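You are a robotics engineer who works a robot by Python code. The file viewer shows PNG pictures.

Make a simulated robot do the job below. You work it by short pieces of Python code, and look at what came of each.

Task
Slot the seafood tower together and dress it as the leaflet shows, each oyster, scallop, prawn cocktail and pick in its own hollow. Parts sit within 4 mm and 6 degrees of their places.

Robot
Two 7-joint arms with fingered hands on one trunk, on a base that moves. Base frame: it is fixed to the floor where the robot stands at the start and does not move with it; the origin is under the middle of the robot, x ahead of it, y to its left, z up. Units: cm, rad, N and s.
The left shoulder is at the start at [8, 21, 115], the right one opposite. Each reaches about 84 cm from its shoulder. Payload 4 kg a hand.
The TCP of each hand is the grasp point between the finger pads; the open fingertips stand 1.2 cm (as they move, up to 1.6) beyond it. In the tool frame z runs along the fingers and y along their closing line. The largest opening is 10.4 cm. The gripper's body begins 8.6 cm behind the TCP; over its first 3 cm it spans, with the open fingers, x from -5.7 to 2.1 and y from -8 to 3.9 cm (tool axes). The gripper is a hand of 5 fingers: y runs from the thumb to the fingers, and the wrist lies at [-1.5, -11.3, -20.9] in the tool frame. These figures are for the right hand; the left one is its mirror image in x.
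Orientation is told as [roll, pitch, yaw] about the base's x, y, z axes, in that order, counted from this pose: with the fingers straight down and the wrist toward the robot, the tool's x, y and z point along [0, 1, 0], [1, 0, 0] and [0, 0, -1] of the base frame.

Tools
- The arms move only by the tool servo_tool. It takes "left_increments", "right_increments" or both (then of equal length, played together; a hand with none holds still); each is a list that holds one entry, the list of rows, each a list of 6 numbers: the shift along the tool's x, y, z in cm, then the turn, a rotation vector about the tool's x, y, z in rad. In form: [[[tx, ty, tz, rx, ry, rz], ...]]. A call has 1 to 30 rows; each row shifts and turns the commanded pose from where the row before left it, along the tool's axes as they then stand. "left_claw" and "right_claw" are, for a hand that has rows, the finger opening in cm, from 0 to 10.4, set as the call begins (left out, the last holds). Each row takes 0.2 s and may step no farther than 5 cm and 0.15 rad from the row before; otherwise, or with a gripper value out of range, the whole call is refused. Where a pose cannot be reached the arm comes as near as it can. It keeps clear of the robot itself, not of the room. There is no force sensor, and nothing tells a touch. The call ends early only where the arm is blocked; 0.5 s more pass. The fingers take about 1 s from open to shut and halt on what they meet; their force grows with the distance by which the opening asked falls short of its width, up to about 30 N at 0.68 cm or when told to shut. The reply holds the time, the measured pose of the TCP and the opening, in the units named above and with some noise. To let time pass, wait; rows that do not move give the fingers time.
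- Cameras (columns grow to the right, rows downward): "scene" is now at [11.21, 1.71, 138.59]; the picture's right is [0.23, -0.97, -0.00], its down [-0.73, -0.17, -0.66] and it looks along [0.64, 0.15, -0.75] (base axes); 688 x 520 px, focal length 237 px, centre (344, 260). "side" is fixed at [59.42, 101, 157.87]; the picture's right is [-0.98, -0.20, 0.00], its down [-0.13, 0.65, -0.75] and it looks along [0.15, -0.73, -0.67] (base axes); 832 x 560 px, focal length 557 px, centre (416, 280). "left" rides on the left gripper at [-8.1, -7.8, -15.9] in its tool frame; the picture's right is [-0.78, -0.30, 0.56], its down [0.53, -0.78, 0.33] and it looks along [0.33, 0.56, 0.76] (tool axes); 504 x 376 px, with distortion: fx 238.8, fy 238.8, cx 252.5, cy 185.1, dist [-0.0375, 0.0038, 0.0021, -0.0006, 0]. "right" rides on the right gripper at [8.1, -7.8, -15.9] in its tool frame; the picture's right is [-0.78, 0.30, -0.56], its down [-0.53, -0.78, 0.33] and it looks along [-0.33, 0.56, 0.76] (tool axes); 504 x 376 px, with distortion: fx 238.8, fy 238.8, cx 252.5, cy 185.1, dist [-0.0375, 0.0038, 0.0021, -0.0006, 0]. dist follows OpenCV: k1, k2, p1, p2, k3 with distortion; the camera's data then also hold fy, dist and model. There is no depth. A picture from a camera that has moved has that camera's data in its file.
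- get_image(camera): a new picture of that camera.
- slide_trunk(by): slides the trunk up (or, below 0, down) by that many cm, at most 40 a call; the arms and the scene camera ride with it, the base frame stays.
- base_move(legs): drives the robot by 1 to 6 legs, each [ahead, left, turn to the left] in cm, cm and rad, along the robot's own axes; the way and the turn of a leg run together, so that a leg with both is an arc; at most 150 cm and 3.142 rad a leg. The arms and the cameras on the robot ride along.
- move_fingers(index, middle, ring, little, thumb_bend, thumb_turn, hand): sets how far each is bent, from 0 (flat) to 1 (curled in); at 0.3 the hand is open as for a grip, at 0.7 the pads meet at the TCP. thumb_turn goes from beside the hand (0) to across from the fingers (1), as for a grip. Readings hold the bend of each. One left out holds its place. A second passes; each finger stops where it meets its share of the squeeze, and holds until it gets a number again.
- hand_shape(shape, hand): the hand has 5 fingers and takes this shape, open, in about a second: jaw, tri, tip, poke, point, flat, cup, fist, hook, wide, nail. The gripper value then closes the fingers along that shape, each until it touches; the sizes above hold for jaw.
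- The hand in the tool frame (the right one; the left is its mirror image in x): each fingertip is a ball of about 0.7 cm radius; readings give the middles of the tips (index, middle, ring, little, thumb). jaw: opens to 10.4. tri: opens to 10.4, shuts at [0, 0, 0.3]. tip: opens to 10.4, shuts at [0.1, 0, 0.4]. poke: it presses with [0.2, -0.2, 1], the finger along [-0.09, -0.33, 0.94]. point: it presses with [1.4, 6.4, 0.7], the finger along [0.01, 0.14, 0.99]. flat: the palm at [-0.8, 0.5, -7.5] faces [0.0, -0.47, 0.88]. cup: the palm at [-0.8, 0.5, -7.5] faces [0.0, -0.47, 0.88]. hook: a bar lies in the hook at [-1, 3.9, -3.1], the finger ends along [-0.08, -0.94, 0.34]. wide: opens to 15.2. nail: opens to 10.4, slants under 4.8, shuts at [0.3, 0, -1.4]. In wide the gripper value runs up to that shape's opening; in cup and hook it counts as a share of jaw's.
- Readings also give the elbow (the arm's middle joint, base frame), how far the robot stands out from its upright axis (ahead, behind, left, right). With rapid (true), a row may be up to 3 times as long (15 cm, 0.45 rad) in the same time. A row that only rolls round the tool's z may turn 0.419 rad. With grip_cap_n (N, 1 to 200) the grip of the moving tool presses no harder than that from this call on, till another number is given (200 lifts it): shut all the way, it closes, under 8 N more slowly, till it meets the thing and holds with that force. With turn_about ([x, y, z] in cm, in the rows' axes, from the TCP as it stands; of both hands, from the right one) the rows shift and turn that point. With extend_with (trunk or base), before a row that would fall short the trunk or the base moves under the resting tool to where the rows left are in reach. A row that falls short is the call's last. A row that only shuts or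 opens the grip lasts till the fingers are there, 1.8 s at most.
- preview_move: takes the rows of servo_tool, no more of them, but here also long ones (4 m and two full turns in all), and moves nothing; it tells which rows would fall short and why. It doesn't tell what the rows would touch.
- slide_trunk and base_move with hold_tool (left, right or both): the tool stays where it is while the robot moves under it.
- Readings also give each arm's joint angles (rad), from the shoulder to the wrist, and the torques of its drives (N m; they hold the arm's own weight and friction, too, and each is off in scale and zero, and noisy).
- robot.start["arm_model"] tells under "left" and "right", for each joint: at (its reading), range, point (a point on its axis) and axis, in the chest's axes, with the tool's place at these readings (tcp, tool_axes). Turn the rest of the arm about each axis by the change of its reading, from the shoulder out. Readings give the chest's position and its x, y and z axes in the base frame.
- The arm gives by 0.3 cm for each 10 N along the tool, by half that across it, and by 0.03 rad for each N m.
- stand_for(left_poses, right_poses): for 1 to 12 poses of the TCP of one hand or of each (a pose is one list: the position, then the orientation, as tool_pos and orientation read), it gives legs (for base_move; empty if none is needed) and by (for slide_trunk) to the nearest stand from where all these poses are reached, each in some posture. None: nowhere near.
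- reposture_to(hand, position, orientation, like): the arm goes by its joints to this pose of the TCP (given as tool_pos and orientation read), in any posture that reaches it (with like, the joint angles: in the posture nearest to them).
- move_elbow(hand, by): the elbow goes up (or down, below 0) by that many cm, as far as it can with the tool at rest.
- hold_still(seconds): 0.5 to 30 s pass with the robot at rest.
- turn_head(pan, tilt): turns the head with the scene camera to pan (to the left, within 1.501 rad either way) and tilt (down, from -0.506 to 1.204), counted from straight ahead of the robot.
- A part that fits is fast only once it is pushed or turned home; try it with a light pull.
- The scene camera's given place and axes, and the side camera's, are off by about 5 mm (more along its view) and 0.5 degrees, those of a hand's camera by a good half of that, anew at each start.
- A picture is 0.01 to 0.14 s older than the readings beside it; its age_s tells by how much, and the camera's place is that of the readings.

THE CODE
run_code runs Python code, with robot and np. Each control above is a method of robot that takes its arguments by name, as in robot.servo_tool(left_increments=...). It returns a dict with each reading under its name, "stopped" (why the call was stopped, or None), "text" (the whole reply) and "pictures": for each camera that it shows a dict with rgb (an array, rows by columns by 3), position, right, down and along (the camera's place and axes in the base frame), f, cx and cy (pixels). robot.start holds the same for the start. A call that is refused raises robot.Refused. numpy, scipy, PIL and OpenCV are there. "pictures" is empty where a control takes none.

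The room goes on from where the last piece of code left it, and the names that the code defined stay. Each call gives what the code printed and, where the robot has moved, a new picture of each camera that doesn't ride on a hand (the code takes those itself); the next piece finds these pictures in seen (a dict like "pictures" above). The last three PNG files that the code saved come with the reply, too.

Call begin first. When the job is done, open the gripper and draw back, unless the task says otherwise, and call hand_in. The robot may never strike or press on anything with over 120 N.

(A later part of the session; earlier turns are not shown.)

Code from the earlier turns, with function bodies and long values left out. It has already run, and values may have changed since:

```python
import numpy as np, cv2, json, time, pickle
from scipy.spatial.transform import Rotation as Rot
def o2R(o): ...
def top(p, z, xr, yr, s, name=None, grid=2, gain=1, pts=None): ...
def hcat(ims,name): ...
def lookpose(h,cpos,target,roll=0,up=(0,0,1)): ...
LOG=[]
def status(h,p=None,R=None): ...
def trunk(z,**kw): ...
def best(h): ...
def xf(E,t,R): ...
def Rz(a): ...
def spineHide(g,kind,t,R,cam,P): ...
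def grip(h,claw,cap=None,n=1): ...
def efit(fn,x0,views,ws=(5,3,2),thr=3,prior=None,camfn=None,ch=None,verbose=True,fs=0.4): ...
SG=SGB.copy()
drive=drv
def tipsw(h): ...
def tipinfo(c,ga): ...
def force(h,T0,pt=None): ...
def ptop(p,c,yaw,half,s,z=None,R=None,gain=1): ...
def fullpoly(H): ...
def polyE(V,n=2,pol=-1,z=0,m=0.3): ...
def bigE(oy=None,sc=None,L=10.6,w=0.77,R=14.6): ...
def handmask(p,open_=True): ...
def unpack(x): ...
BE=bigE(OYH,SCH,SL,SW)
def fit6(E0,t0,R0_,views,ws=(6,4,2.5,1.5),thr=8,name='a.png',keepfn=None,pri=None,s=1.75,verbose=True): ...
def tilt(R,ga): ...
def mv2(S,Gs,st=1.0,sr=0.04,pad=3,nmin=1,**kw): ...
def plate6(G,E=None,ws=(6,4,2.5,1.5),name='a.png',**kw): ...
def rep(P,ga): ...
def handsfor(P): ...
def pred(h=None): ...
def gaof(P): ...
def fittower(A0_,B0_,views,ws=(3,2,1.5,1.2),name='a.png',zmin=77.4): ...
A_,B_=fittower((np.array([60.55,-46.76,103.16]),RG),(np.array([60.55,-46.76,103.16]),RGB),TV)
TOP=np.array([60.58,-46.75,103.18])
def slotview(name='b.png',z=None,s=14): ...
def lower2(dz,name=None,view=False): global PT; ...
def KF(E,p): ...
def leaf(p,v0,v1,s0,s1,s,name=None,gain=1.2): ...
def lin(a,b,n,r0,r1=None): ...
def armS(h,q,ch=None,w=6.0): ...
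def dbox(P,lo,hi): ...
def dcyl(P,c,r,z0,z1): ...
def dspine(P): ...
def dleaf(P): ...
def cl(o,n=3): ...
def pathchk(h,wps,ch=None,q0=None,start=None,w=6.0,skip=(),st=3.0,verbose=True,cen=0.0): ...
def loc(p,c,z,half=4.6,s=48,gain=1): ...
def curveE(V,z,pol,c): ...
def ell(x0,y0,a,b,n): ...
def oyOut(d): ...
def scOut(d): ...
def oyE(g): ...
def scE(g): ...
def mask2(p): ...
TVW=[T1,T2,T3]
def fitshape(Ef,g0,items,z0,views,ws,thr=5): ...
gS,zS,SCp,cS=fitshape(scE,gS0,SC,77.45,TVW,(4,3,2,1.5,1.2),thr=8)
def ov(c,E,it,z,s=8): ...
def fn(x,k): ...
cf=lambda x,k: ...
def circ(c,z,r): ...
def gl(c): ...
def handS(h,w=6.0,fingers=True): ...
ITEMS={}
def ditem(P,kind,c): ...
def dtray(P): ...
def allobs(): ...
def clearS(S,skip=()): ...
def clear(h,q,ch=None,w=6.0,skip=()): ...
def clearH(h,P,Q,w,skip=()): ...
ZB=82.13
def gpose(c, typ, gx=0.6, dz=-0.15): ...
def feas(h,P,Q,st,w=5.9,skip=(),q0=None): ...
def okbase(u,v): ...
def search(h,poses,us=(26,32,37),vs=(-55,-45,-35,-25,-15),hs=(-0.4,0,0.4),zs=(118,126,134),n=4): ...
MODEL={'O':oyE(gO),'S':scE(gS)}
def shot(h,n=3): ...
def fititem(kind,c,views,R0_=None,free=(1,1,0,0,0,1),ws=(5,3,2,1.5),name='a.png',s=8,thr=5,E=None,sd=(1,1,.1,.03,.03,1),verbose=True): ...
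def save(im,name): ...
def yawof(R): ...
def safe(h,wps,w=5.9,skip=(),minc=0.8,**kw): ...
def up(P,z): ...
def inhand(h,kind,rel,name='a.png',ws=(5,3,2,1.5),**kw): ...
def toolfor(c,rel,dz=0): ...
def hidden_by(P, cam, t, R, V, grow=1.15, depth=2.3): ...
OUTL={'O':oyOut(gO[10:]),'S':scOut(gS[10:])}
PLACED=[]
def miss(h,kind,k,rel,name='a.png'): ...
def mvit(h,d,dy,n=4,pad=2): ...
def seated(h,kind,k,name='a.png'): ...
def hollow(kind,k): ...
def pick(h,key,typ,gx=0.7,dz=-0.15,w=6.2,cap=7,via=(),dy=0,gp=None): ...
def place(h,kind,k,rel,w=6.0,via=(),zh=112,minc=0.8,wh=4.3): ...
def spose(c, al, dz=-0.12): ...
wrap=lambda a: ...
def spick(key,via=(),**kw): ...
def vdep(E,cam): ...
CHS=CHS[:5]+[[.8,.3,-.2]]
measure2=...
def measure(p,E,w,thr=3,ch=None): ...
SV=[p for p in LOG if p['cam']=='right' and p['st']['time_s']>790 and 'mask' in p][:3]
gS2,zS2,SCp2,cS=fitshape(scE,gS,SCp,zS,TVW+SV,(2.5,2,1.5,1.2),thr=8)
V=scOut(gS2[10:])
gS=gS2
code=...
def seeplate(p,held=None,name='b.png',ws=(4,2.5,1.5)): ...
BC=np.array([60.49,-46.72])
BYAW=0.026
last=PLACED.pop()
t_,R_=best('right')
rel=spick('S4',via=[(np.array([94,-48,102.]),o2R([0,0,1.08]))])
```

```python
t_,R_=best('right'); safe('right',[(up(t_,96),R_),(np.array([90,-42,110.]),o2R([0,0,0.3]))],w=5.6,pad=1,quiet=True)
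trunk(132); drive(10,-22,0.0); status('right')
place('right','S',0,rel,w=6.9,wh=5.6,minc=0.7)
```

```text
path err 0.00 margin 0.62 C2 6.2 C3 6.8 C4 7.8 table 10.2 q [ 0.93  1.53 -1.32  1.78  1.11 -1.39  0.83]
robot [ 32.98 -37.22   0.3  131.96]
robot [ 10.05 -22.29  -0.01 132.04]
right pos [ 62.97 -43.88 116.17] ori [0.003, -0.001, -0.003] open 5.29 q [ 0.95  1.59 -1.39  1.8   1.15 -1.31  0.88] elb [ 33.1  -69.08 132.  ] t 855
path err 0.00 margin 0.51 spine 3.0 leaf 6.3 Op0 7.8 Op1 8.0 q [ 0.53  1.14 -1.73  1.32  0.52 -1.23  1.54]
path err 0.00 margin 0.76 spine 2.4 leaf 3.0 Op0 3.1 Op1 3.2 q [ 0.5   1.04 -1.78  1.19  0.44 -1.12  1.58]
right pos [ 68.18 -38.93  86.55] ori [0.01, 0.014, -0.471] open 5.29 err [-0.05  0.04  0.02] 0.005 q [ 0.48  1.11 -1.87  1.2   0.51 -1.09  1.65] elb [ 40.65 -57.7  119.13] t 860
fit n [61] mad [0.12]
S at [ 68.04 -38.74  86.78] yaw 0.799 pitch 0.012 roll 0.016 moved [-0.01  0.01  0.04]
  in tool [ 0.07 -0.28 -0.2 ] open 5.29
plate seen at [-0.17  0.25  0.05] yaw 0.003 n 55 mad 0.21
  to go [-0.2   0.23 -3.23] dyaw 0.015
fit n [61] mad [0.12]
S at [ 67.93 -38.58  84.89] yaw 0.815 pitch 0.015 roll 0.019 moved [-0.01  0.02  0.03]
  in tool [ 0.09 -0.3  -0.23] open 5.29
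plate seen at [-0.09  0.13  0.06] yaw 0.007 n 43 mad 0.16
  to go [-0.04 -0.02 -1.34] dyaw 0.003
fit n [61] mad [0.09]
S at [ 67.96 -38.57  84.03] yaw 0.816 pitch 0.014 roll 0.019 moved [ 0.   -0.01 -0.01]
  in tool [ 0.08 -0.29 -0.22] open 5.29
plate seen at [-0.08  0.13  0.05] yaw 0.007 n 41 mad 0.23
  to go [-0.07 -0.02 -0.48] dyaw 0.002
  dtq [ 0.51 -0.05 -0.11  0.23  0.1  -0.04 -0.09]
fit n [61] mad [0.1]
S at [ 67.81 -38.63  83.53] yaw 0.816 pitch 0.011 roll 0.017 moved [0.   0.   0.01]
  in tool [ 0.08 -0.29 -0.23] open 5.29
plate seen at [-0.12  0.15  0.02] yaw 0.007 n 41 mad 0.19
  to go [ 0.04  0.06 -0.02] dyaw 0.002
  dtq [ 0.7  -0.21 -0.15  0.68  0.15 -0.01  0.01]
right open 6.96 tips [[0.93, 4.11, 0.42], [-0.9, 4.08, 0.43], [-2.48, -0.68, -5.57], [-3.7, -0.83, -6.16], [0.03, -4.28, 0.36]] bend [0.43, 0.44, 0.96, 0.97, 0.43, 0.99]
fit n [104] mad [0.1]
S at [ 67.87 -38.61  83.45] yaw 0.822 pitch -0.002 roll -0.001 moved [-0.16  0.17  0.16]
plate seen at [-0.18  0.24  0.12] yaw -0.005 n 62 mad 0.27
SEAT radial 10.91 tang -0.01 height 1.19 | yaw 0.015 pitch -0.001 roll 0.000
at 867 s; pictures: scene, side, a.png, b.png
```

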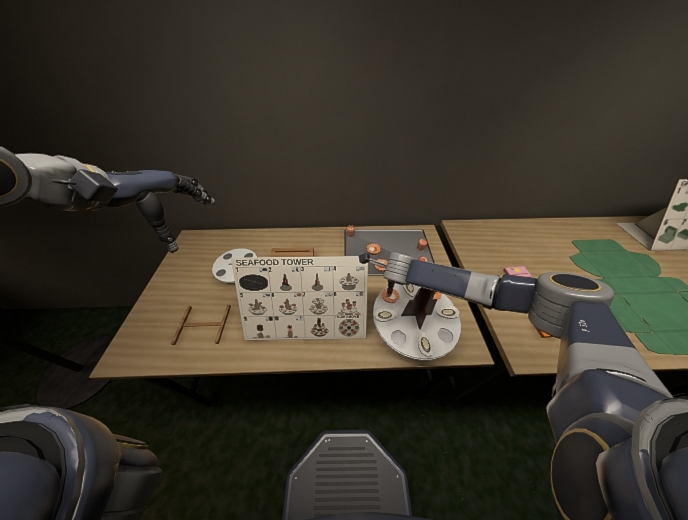

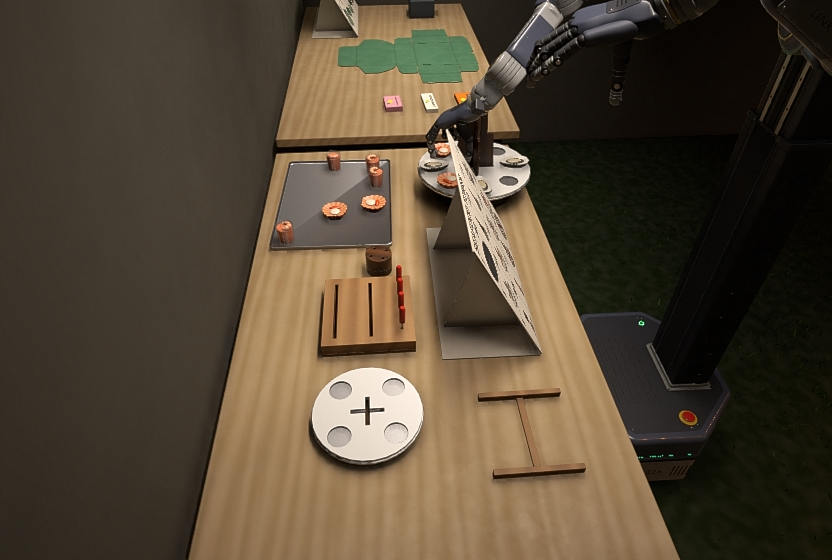

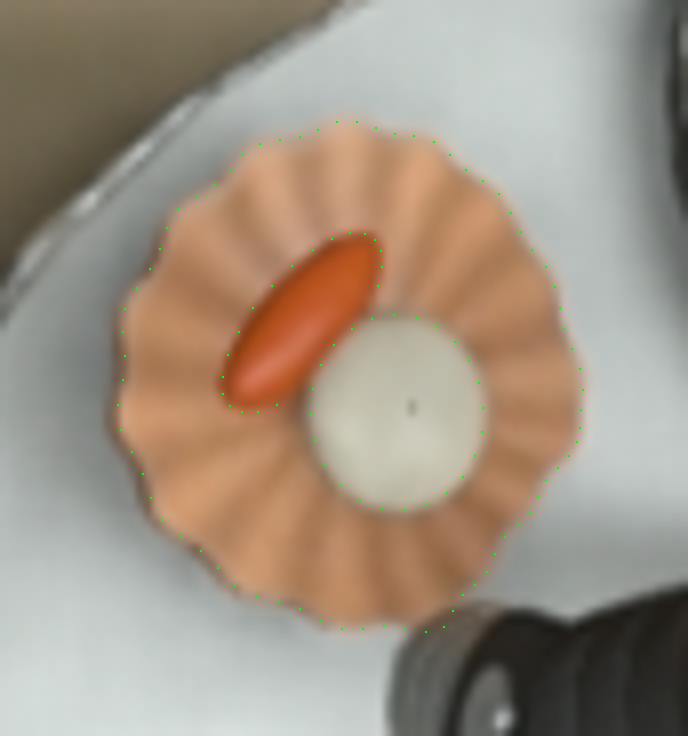

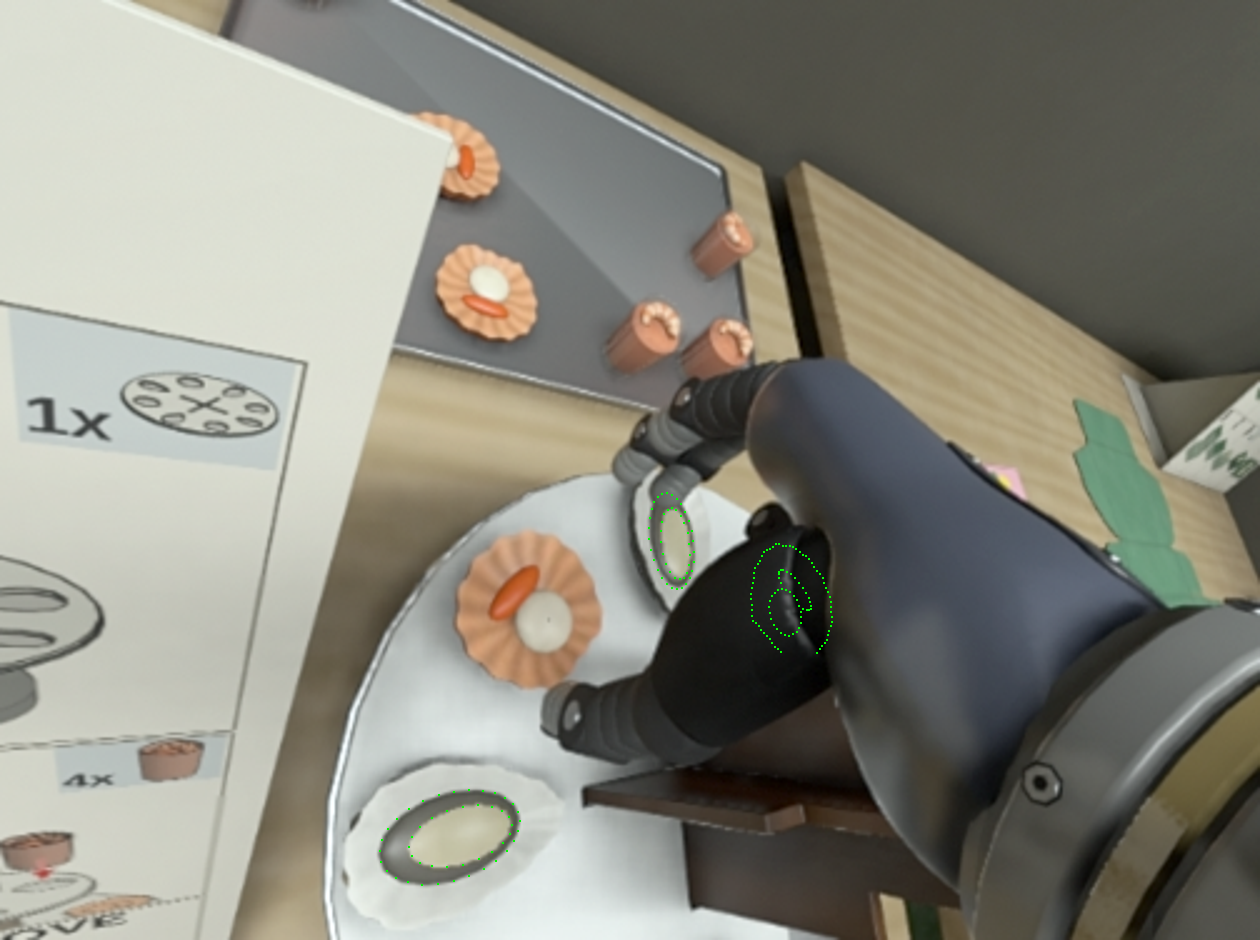

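```python
t_,R_=best('right'); safe('right',[(up(t_,114),R_),(np.array([66,-45,116.]),o2R([0,0,0.6]))],quiet=True,w=6.9)
drive(32,-37,0.3); trunk(125); status('right'); grip('right',7.6)
rel=spick('S1',via=[(np.array([88,-39,104.]),o2R([0,0,1.5]))])
```

```text
path err 0.00 margin 0.46 spine 3.3 leaf 6.0 Sp0 7.8 Op1 8.1 q [ 0.94  1.47 -1.27  1.5   1.5  -1.22 -0.09]
robot [ 32.06 -36.9    0.31 131.66]
robot [ 31.88 -36.91   0.31 125.3 ]
right pos [ 92.16 -41.2  109.36] ori [0.001, -0.005, 0.915] open 7.01 q [ 0.96  1.5  -1.31  1.51  1.53 -1.18 -0.08] elb [ 68.41 -74.08 122.58] t 875
right open 7.6 tips [[0.89, 4.4, 0.42], [-0.89, 4.5, 0.37], [-2.52, -0.69, -5.53], [-3.67, -0.78, -6.15], [-0.02, -4.62, 0.35]] bend [0.41, 0.41, 0.95, 0.96, 0.41, 0.99]
grasp clear tray 1.0 table 1.4 C4 2.2
path err 0.00 margin 0.70 C4 3.7 S1 4.6 tray 5.9 table 7.0 q [ 0.84  0.94 -1.43  1.12  1.55 -1.12 -1.2 ]
fit n [103] mad [0.11]
S at [ 87.   -38.91  77.53] yaw 3.039 pitch 0.000 roll -0.000 moved [-0.05 -0.04  0.  ]
fit n [101] mad [0.16]
S at [ 87.07 -38.85  77.53] yaw 3.042 pitch 0.000 roll -0.001 moved [0.07 0.06 0.  ]
to go [-0.16  0.11 -1.94]
down to 77.35 [ 0.02 -0.01 -0.06] [ 0.01 -0.34  0.15 -0.44 -0.1   0.06 -0.05]
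fit n [70] mad [0.17]
S at [ 87.07 -38.86  77.53] yaw 3.041 pitch 0.000 roll -0.000 moved [-0. -0.  0.]
item in tool [-0.03  0.05 -0.18]
right open 5.62 tips [[0.83, 3.48, 0.36], [-0.89, 3.45, 0.37], [-2.49, -0.69, -5.79], [-3.64, -0.81, -6.3], [0.03, -3.67, 0.3]] bend [0.48, 0.49, 0.96, 0.97, 0.48, 1.0]
fit n [63] mad [0.12]
S at [ 87.06 -39.06  77.53] yaw 3.033 pitch 0.006 roll -0.008 moved [-0.03 -0.16 -0.02]
  in tool [ 0.01 -0.1  -0.15] open 5.62
fit n [64] mad [0.12]
S at [ 86.98 -39.12  83.94] yaw 3.038 pitch 0.014 roll -0.010 moved [ 0.02  0.04 -0.04]
  in tool [-0.01 -0.07 -0.12] open 5.53
at 888 s; pictures: scene, side, a.png
```

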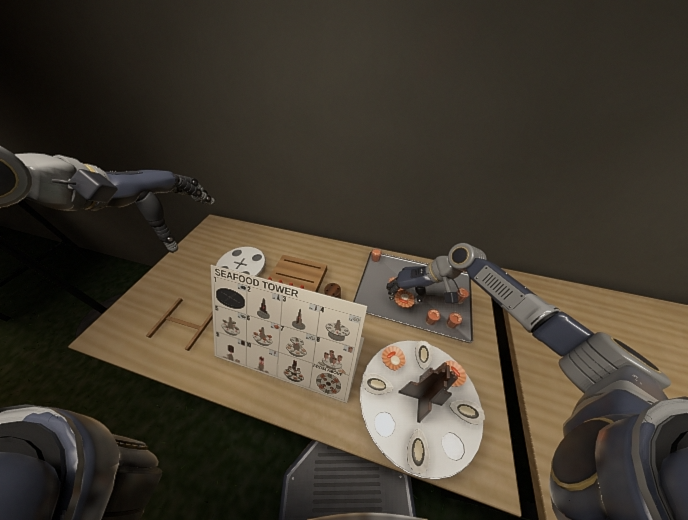

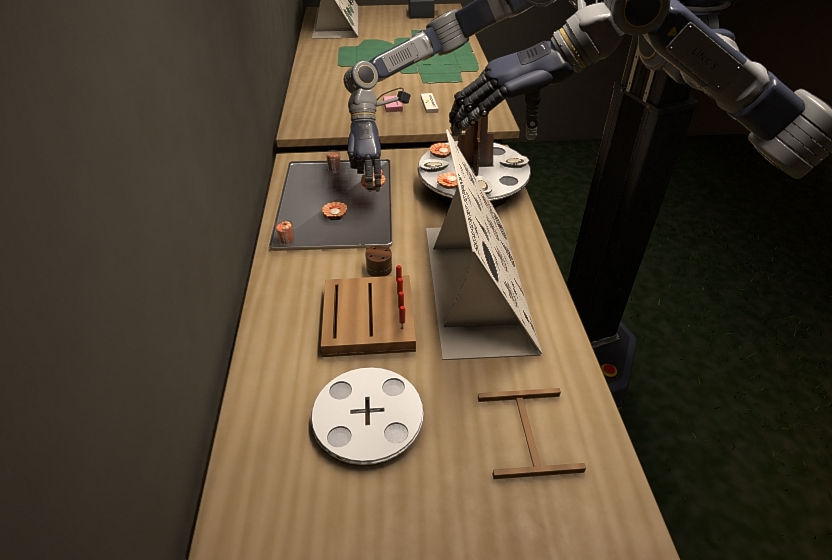

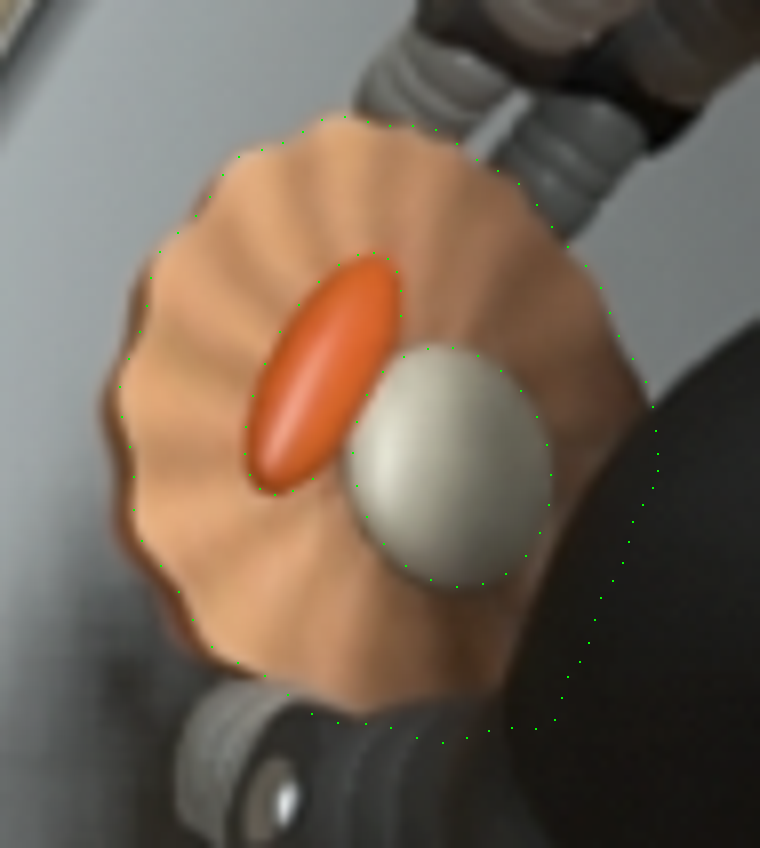

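```python
t_,R_=best('right'); safe('right',[(up(t_,96),R_),(np.array([86,-36,110.]),o2R([0,0,1.2]))],w=5.6,pad=1,quiet=True)
trunk(132); drive(6,-48,0.1); status('right')
place('right','S',1,rel,w=6.9,wh=5.6,minc=0.7)
```

```text
path err 0.00 margin 0.72 C4 6.4 tray 9.0 S2 9.6 table 10.2 q [ 0.87  1.45 -1.23  1.6   1.58 -1.27 -0.2 ]
robot [ 31.92 -36.81   0.31 131.76]
robot [  6.1  -48.1    0.11 131.8 ]
right pos [ 59.4  -58.04 116.81] ori [0.0, -0.002, 1.002] open 5.48 q [ 0.89  1.5  -1.28  1.61  1.63 -1.23 -0.19] elb [ 35.98 -90.69 129.4 ] t 895
path err 0.00 margin 0.67 spine 3.3 Op1 7.8 Op2 8.0 leaf 8.5 q [ 0.43  0.98 -1.66  1.5   0.78 -0.85  0.37]
path err 0.00 margin 0.78 spine 2.5 Op1 3.1 Op2 3.2 big 3.3 q [ 0.41  0.96 -1.78  1.37  0.74 -0.68  0.42]
right pos [ 52.39 -38.83  86.41] ori [0.013, 0.006, 0.948] open 5.52 err [-0.18  0.29 -0.16] 0.005 q [ 0.38  1.01 -1.84  1.38  0.73 -0.65  0.51] elb [ 40.18 -77.32 116.47] t 900
fit n [63] mad [0.1]
S at [ 52.33 -38.98  86.67] yaw 2.367 pitch 0.002 roll 0.006 moved [-0.01 -0.03  0.05]
  in tool [-0.03 -0.09 -0.17] open 5.52
plate seen at [-0.06 -0.07  0.01] yaw 0.005 n 57 mad 0.14
  to go [ 0.12 -0.3  -3.17] dyaw 0.020
fit n [63] mad [0.12]
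S at [ 52.47 -39.27  84.8 ] yaw 2.392 pitch -0.002 roll 0.007 moved [-0.  0.  0.]
  in tool [-0.02 -0.1  -0.17] open 5.52
plate seen at [-0.   -0.03  0.04] yaw 0.004 n 44 mad 0.11
  to go [ 0.05  0.03 -1.27] dyaw -0.006
fit n [62] mad [0.1]
S at [ 52.58 -39.22  84.05] yaw 2.395 pitch -0.004 roll 0.006 moved [ 0.  0. -0.]
  in tool [-0.02 -0.09 -0.17] open 5.52
plate seen at [0.02 0.02 0.06] yaw 0.003 n 42 mad 0.15
  to go [-0.04  0.03 -0.5 ] dyaw -0.009
  dtq [-0.02 -0.59  0.1   0.39 -0.16 -0.09  0.06]
fit n [62] mad [0.1]
S at [ 52.5  -39.17  83.55] yaw 2.393 pitch 0.002 roll 0.001 moved [ 0.    0.   -0.01]
  in tool [-0.03 -0.09 -0.16] open 5.52
plate seen at [ 0.03 -0.09  0.05] yaw 0.002 n 38 mad 0.12
  to go [ 0.06 -0.12 -0.01] dyaw -0.008
  dtq [-0.02 -0.61 -0.48  0.25 -0.04 -0.02 -0.01]
right open 6.84 tips [[0.9, 4.18, 0.45], [-0.91, 4.18, 0.38], [-2.48, -0.69, -5.75], [-3.73, -0.71, -6.35], [-0.06, -4.21, 0.29]] bend [0.44, 0.44, 0.96, 0.97, 0.44, 0.99]
fit n [104] mad [0.09]
S at [ 52.4  -39.13  83.41] yaw 2.402 pitch -0.001 roll -0.015 moved [-0.15  0.06  0.12]
plate seen at [-0.08  0.06  0.04] yaw 0.009 n 86 mad 0.15
SEAT radial 11.00 tang -0.05 height 1.24 | yaw 0.010 pitch -0.000 roll -0.015
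at 908 s; pictures: scene, side, a.png, b.png
```

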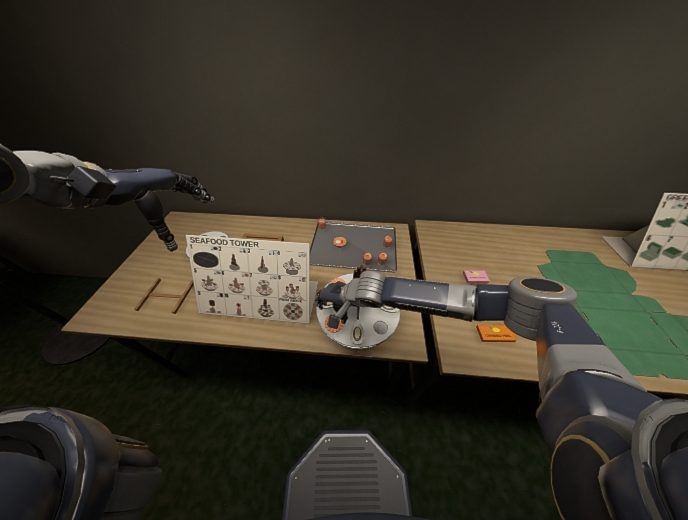

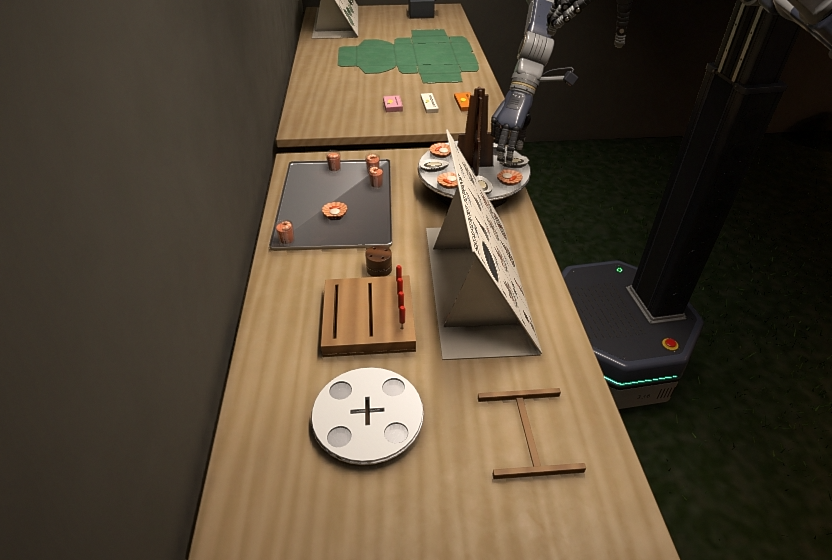

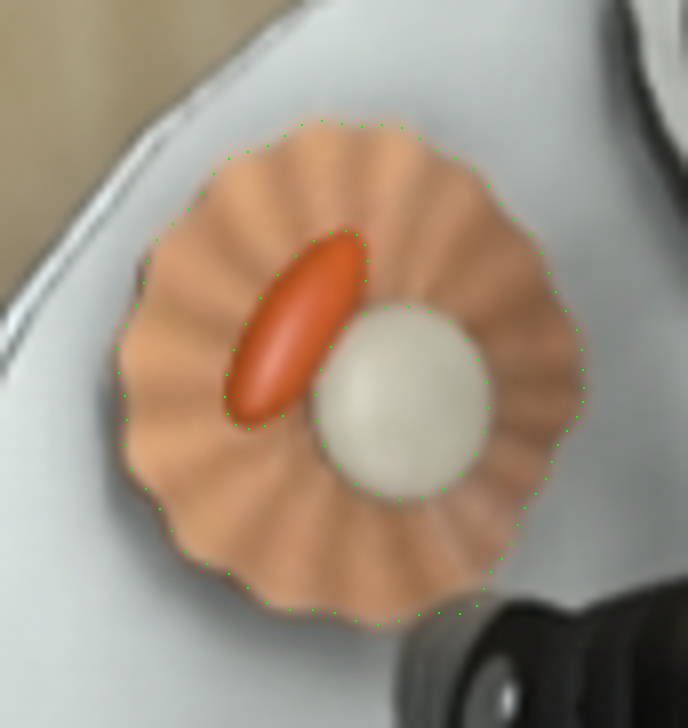

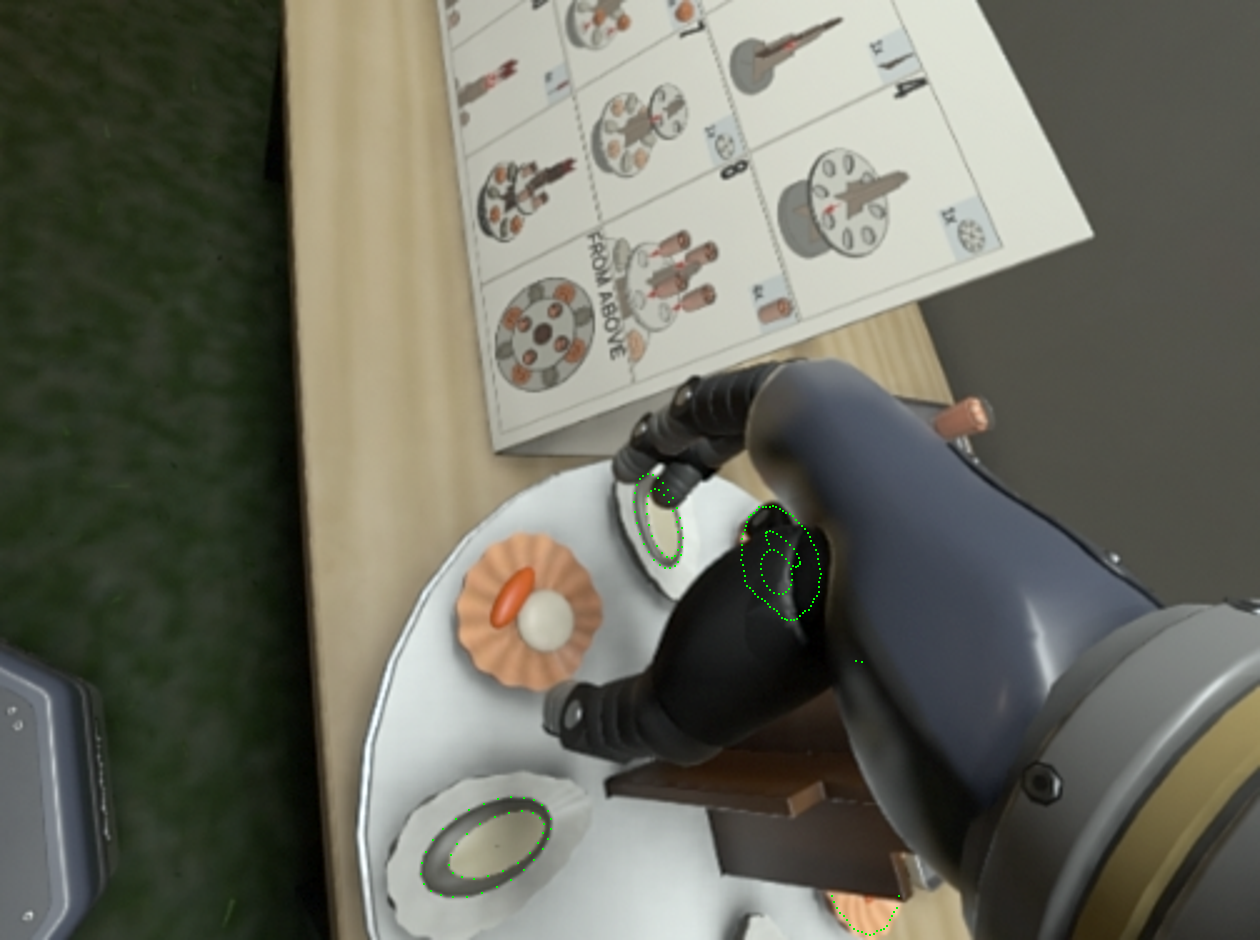

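```python
t_,R_=best('right'); safe('right',[(up(t_,114),R_),(np.array([62,-50,117.]),o2R([0,0,0.95]))],quiet=True,w=6.9)
drive(22,-38,0.3); drive(36,-37,0.45); trunk(125); status('right'); grip('right',7.6)
rel=spick('S2',via=[(np.array([96,-37,104.]),o2R([0,0,1.55]))])
```

```text
path err 0.00 margin 0.70 spine 3.6 leaf 8.0 Sp1 8.1 Op1 8.3 q [ 0.61  1.47 -1.22  1.47  1.44 -1.26 -0.03]
robot [ 22.42 -37.65   0.3  131.24]
robot [ 35.96 -37.09   0.45 131.18]
robot [ 35.78 -37.23   0.45 125.22]
right pos [ 89.33 -20.6  110.85] ori [0.005, 0.001, 1.292] open 6.85 q [ 0.65  1.57 -1.33  1.48  1.56 -1.16 -0.01] elb [ 81.03 -60.84 124.68] t 918
right open 7.52 tips [[0.83, 4.56, 0.41], [-0.88, 4.49, 0.38], [-2.48, -0.7, -5.48], [-3.58, -0.82, -6.27], [-0.04, -4.58, 0.26]] bend [0.41, 0.41, 0.95, 0.96, 0.41, 0.99]
grasp clear tray 1.0 table 1.4 C1 6.7
path err 0.00 margin 0.65 S2 4.5 table 7.0 C1 9.1 tray 9.3 q [ 0.84  0.98 -1.34  0.93  1.59 -1.13 -1.27]
fit n [110] mad [0.18]
S at [ 96.89 -36.4   77.53] yaw -1.548 pitch 0.000 roll 0.000 moved [-0.05 -0.05  0.  ]
fit n [98] mad [0.13]
S at [ 96.93 -36.32  77.53] yaw -1.547 pitch -0.000 roll 0.000 moved [ 0.03  0.08 -0.  ]
to go [ 0.01 -0.1  -1.75]
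down to 77.54 [0.21 0.17 0.13] [-0.2  -0.98  0.23 -0.72  0.04  0.06 -0.03]
fit n [77] mad [0.11]
S at [ 96.92 -36.28  77.53] yaw -1.540 pitch 0.000 roll 0.000 moved [-0.01  0.04  0.  ]
item in tool [0.06 0.07 0.01]
right open 5.52 tips [[0.93, 3.59, 0.42], [-0.91, 3.5, 0.36], [-2.5, -0.63, -5.93], [-3.61, -0.81, -6.44], [0.04, -3.62, 0.34]] bend [0.49, 0.49, 0.97, 0.99, 0.49, 1.0]
fit n [67] mad [0.11]
S at [ 96.99 -36.43  77.5 ] yaw -1.535 pitch 0.003 roll 0.003 moved [ 0.06 -0.15 -0.02]
  in tool [-0.   -0.09  0.04] open 5.52
fit n [67] mad [0.16]
S at [ 96.9  -36.63  84.01] yaw -1.534 pitch -0.000 roll 0.024 moved [-0.01 -0.03 -0.03]
  in tool [ 0.01 -0.11  0.07] open 5.45
at 930 s; pictures: scene, side, a.png
```

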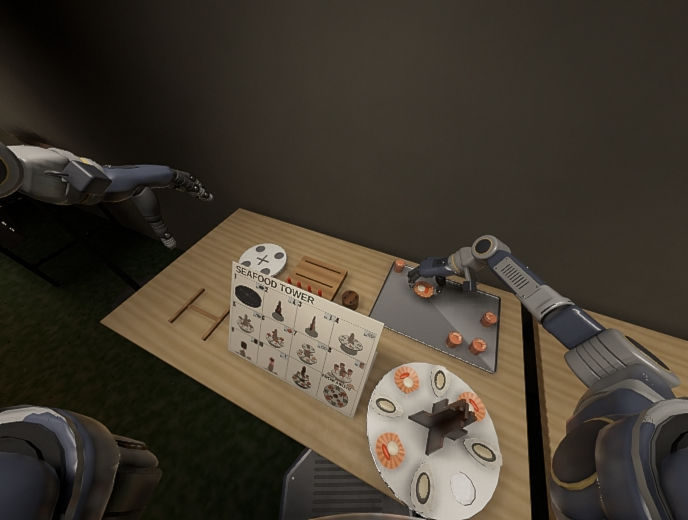

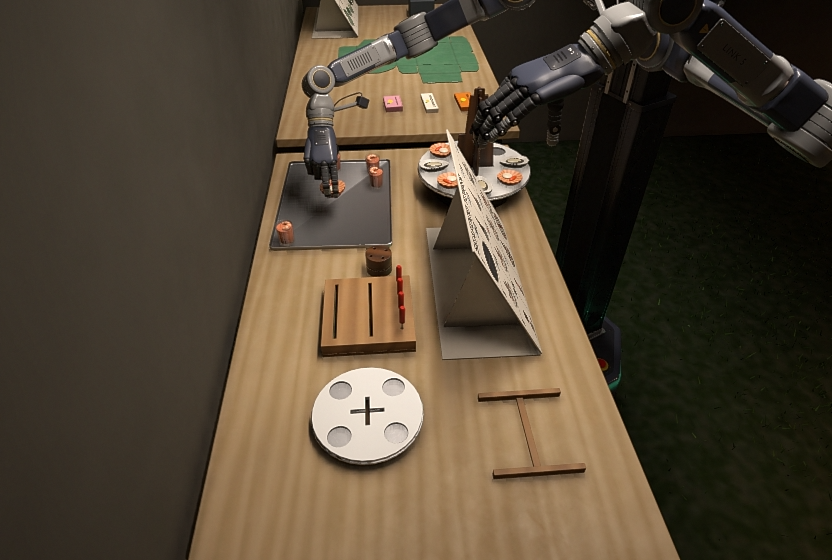

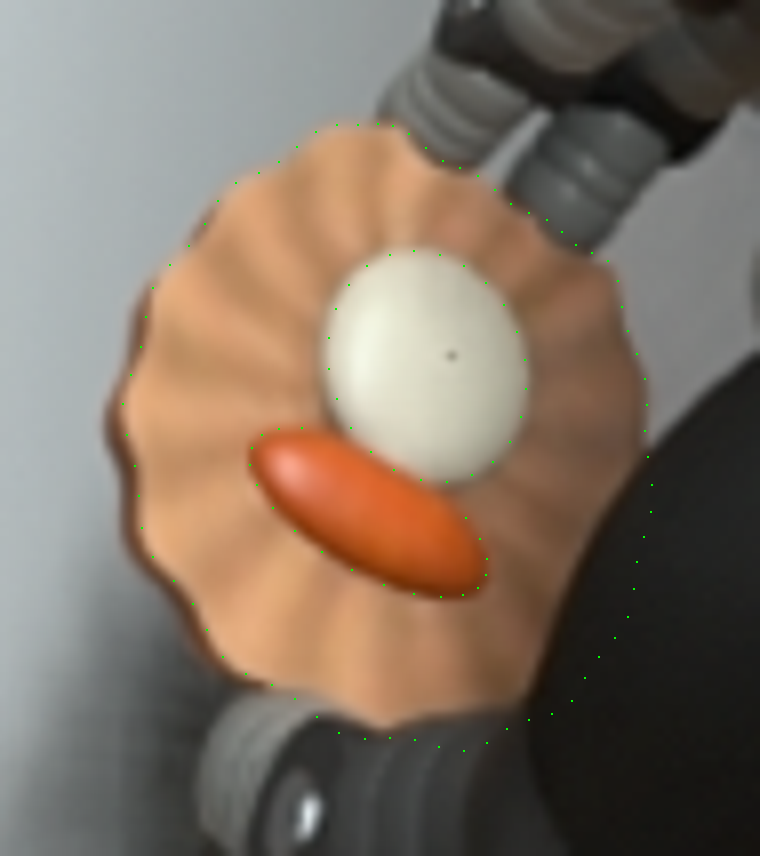

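```python
t_,R_=best('right'); safe('right',[(up(t_,96),R_),(np.array([89,-36,110.]),o2R([0,0,1.2]))],w=5.6,pad=1,quiet=True)
trunk(132); drive(20,-42,0.2); drive(5,-52,0.0); status('right')
place('right','S',2,rel,w=6.8,wh=5.6,minc=0.7)
```

```text
path err 0.00 margin 0.71 table 11.0 C1 11.2 spine 11.5 wall 12.3 q [ 1.11  1.43 -1.22  1.75  1.59 -1.29 -0.15]
robot [ 35.85 -37.17   0.45 131.99]
robot [ 19.94 -42.4    0.2  132.02]
robot [  4.84 -51.93   0.   131.96]
right pos [ 53.13 -73.94 116.97] ori [-0.005, -0.006, 0.758] open 5.44 q [ 1.14  1.47 -1.26  1.77  1.62 -1.24 -0.14] elb [  23.43 -100.63  128.35] t 940
path err 0.00 margin 0.70 spine 2.5 Op3 8.2 Op2 8.2 big 8.7 q [ 0.66  0.95 -1.68  1.55  0.84 -0.84  0.22]
path err 0.00 margin 0.77 spine 2.0 big 3.5 Op2 4.0 Op3 4.1 q [ 0.64  0.92 -1.79  1.43  0.82 -0.68  0.23]
right pos [ 53.02 -54.39  86.64] ori [0.022, 0.009, 0.793] open 5.45 err [-0.02  0.19 -0.12] 0.004 q [ 0.62  0.98 -1.85  1.44  0.81 -0.64  0.32] elb [ 32.2  -89.16 115.76] t 945
fit n [66] mad [0.08]
S at [ 52.96 -54.65  86.6 ] yaw -2.345 pitch 0.014 roll -0.010 moved [ 0.05 -0.07 -0.01]
  in tool [-0.07 -0.13  0.07] open 5.45
plate seen at [0.01 0.07 0.05] yaw 0.010 n 234 mad 0.14
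  to go [ 0.09 -0.03 -3.06] dyaw 0.025
fit n [66] mad [0.09]
S at [ 52.95 -54.7   84.88] yaw -2.322 pitch 0.012 roll -0.015 moved [ 0.01 -0.   -0.01]
  in tool [-0.08 -0.13  0.09] open 5.46
plate seen at [-0.02  0.06  0.02] yaw 0.011 n 229 mad 0.14
  to go [ 0.07  0.01 -1.36] dyaw 0.003
fit n [66] mad [0.09]
S at [ 53.06 -54.75  84.  ] yaw -2.319 pitch 0.014 roll -0.019 moved [-0.01 -0.    0.02]
  in tool [-0.07 -0.14  0.07] open 5.46
plate seen at [-0.02  0.04  0.08] yaw 0.011 n 227 mad 0.15
  to go [-0.04  0.05 -0.42] dyaw -0.000
  dtq [ 0.33  0.1   0.21  0.28  0.02  0.05 -0.09]
fit n [66] mad [0.09]
S at [ 52.98 -54.69  83.63] yaw -2.318 pitch 0.015 roll -0.019 moved [-0. -0.  0.]
  in tool [-0.07 -0.14  0.07] open 5.46
plate seen at [-0.1   0.06  0.07] yaw 0.011 n 227 mad 0.16
  to go [-0.04  0.   -0.07] dyaw -0.001
  dtq [ 0.43  0.12  0.43 -0.27  0.09  0.1   0.04]
right open 7.03 tips [[0.91, 4.16, 0.41], [-0.9, 4.1, 0.32], [-2.52, -0.66, -5.52], [-3.68, -0.81, -6.35], [0.04, -4.38, 0.28]] bend [0.44, 0.44, 0.96, 0.97, 0.42, 0.99]
fit n [104] mad [0.09]
S at [ 53.11 -54.73  83.48] yaw -2.309 pitch 0.005 roll 0.009 moved [ 0.16 -0.07  0.19]
plate seen at [0.03 0.03 0.05] yaw 0.011 n 236 mad 0.15
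SEAT radial 10.93 tang 0.04 height 1.30 | yaw 0.009 pitch 0.005 roll 0.010
at 952 s; pictures: scene, side, a.png, b.png
```

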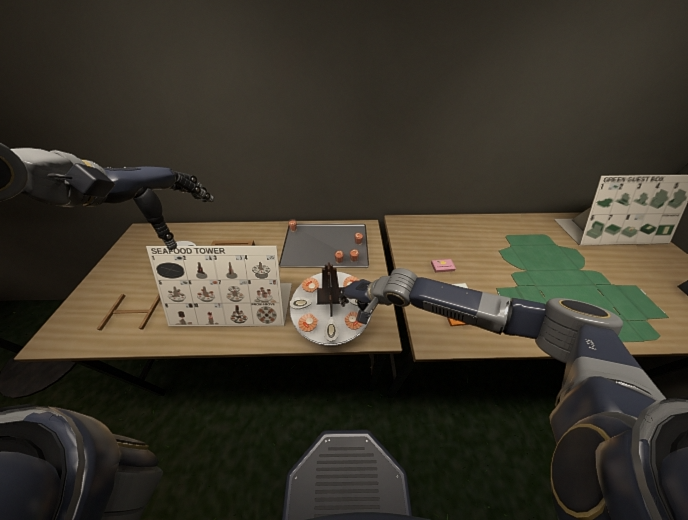

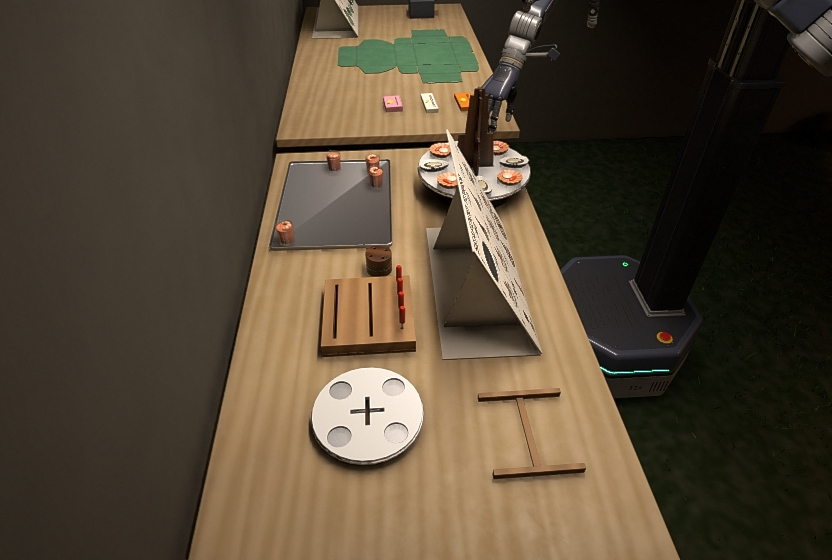

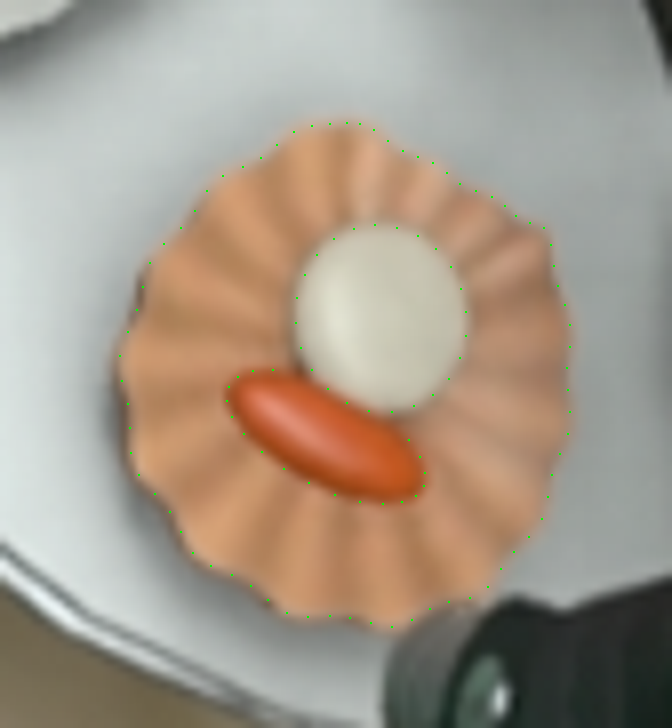

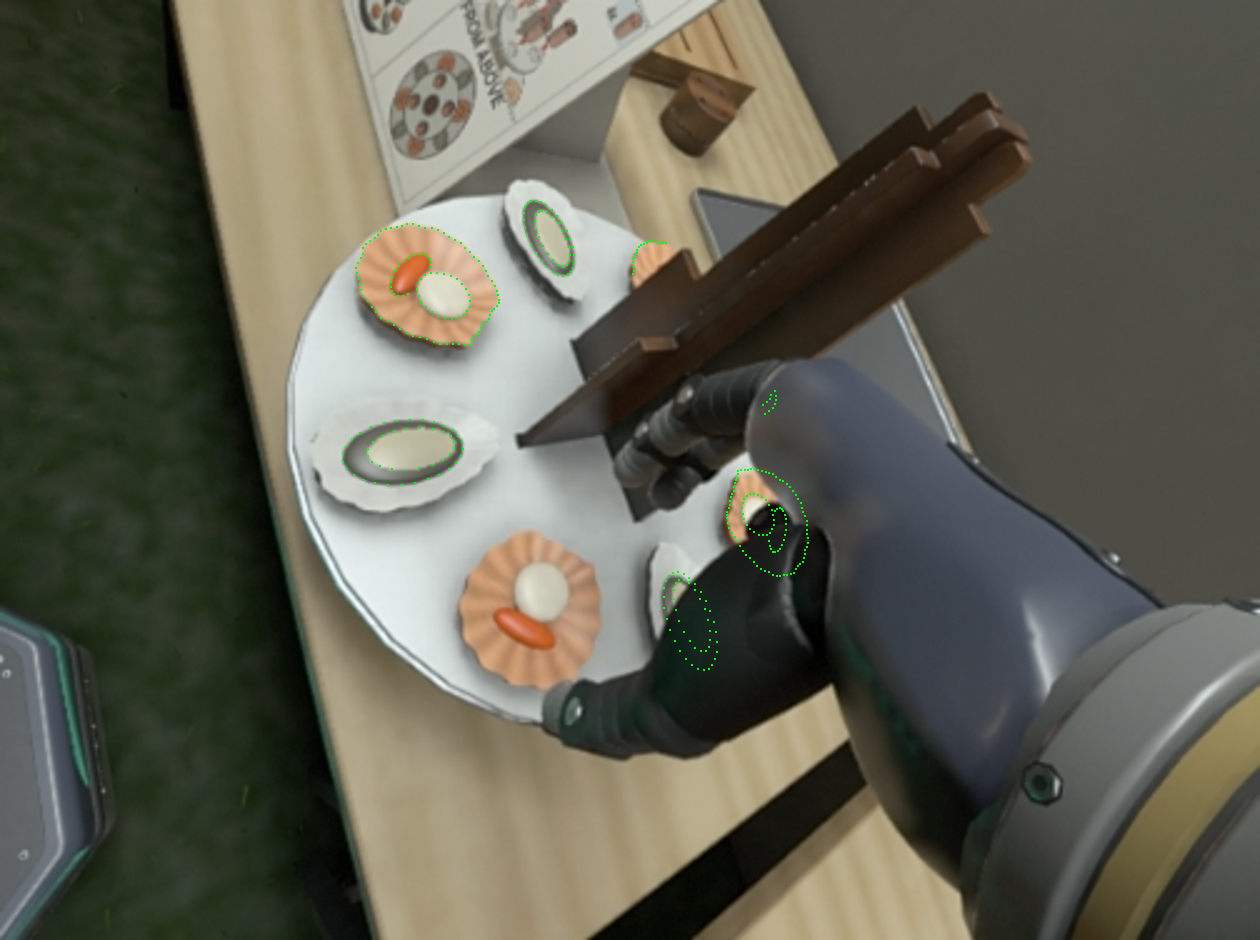

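```python
t_,R_=best('right'); safe('right',[(up(t_,112),R_)],quiet=True,w=6.9); grip('right',3.0)
CV=[]
for cp,tg,roll in(([52,-54,127],[57,-54,82],0.3),([68,-40,127],[65,-52,82],0.3)):
    L=lookpose('right',np.array(cp,float),np.array(tg,float),roll,up=(1,0,0)); print(L[0])
    if cp[0]>60: drive(14,-50,0.0)
    safe('right',[(up(L[0],113),L[1]),L],pad=2,quiet=True,w=3); CV.append(shot('right',4))
save(hcat([top(p,83.45,(44,77),(-63,-30),26,None,grid=0) for p in CV],None),'b.png')
for k in range(4):
    for kind in'OS':
        c=hollow(kind,k); t,R=fititem(kind,c,CV,free=(1,1,1,1,1,1),sd=(1,1,.5,.1,.1,1),name=None,ws=(2.5,1.5,1.2),verbose=False)
        l=Rz(c[3]).T; print(kind,k,'off',l@(t-c[:3]),'ypr',np.round(Rot.from_matrix(l@R).as_euler('ZYX'),3),[len(r) for r in efit.r])
save(hcat([top(p,103.16,(57.5,63.5),(-49.8,-43.8),100,None,grid=1,gain=1.8,pts=[TOP]) for p in CV],None),'a.png')
```

```text
path err 0.00 margin 0.79 spine 2.0 Sp2 8.4 Op3 9.0 Op2 9.0 q [ 0.61  1.37 -1.37  1.74  1.26 -1.18  0.29]
right open 3.12 tips [[0.87, 2.29, 0.43], [-0.88, 2.17, 0.39], [-2.52, -0.66, -5.52], [-3.68, -0.84, -6.17], [-0.06, -2.33, 0.33]] bend [0.58, 0.58, 0.95, 0.96, 0.58, 1.0]
[ 50.82 -52.73 107.6 ]
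path err 0.00 margin 0.55 spine 8.6 Sp2 21.7 Op2 22.2 Op3 22.8 q [ 0.56  1.33 -1.53  1.85  1.04 -1.37  2.18]
[ 63.46 -43.64 108.42]
robot [ 14.26 -49.87   0.   131.92]
path err 0.00 margin 0.38 spine 3.8 leaf 15.5 Op0 23.0 Sp0 23.2 q [ 0.07  1.6  -1.61  1.32  1.39 -1.53  2.13]
O 0 off [-0.1  -0.09  0.13] ypr [0.03 0.03 0.01] [84, 81]
S 0 off [-0.12  0.17 -0.2 ] ypr [ 0.01 -0.15  0.03] [80, 115]
O 1 off [0.1  0.18 0.11] ypr [0.02 0.02 0.01] [86, 69]
S 1 off [ 0.18  0.08 -0.03] ypr [0.01 0.05 0.  ] [115, 106]
O 2 off [ 0.05 -0.06 -0.08] ypr [ 0.04 -0.04  0.04] [48, 9]
S 2 off [0. 0. 0.] ypr [0. 0. 0.] [0, 0]
O 3 off [-0.01 -0.15 -0.03] ypr [-0.02  0.01 -0.03] [61, 0]
S 3 off [-0.03 -0.06  0.12] ypr [ 0.01  0.05 -0.01] [115, 89]
at 963 s; pictures: scene, side, b.png, a.png
```

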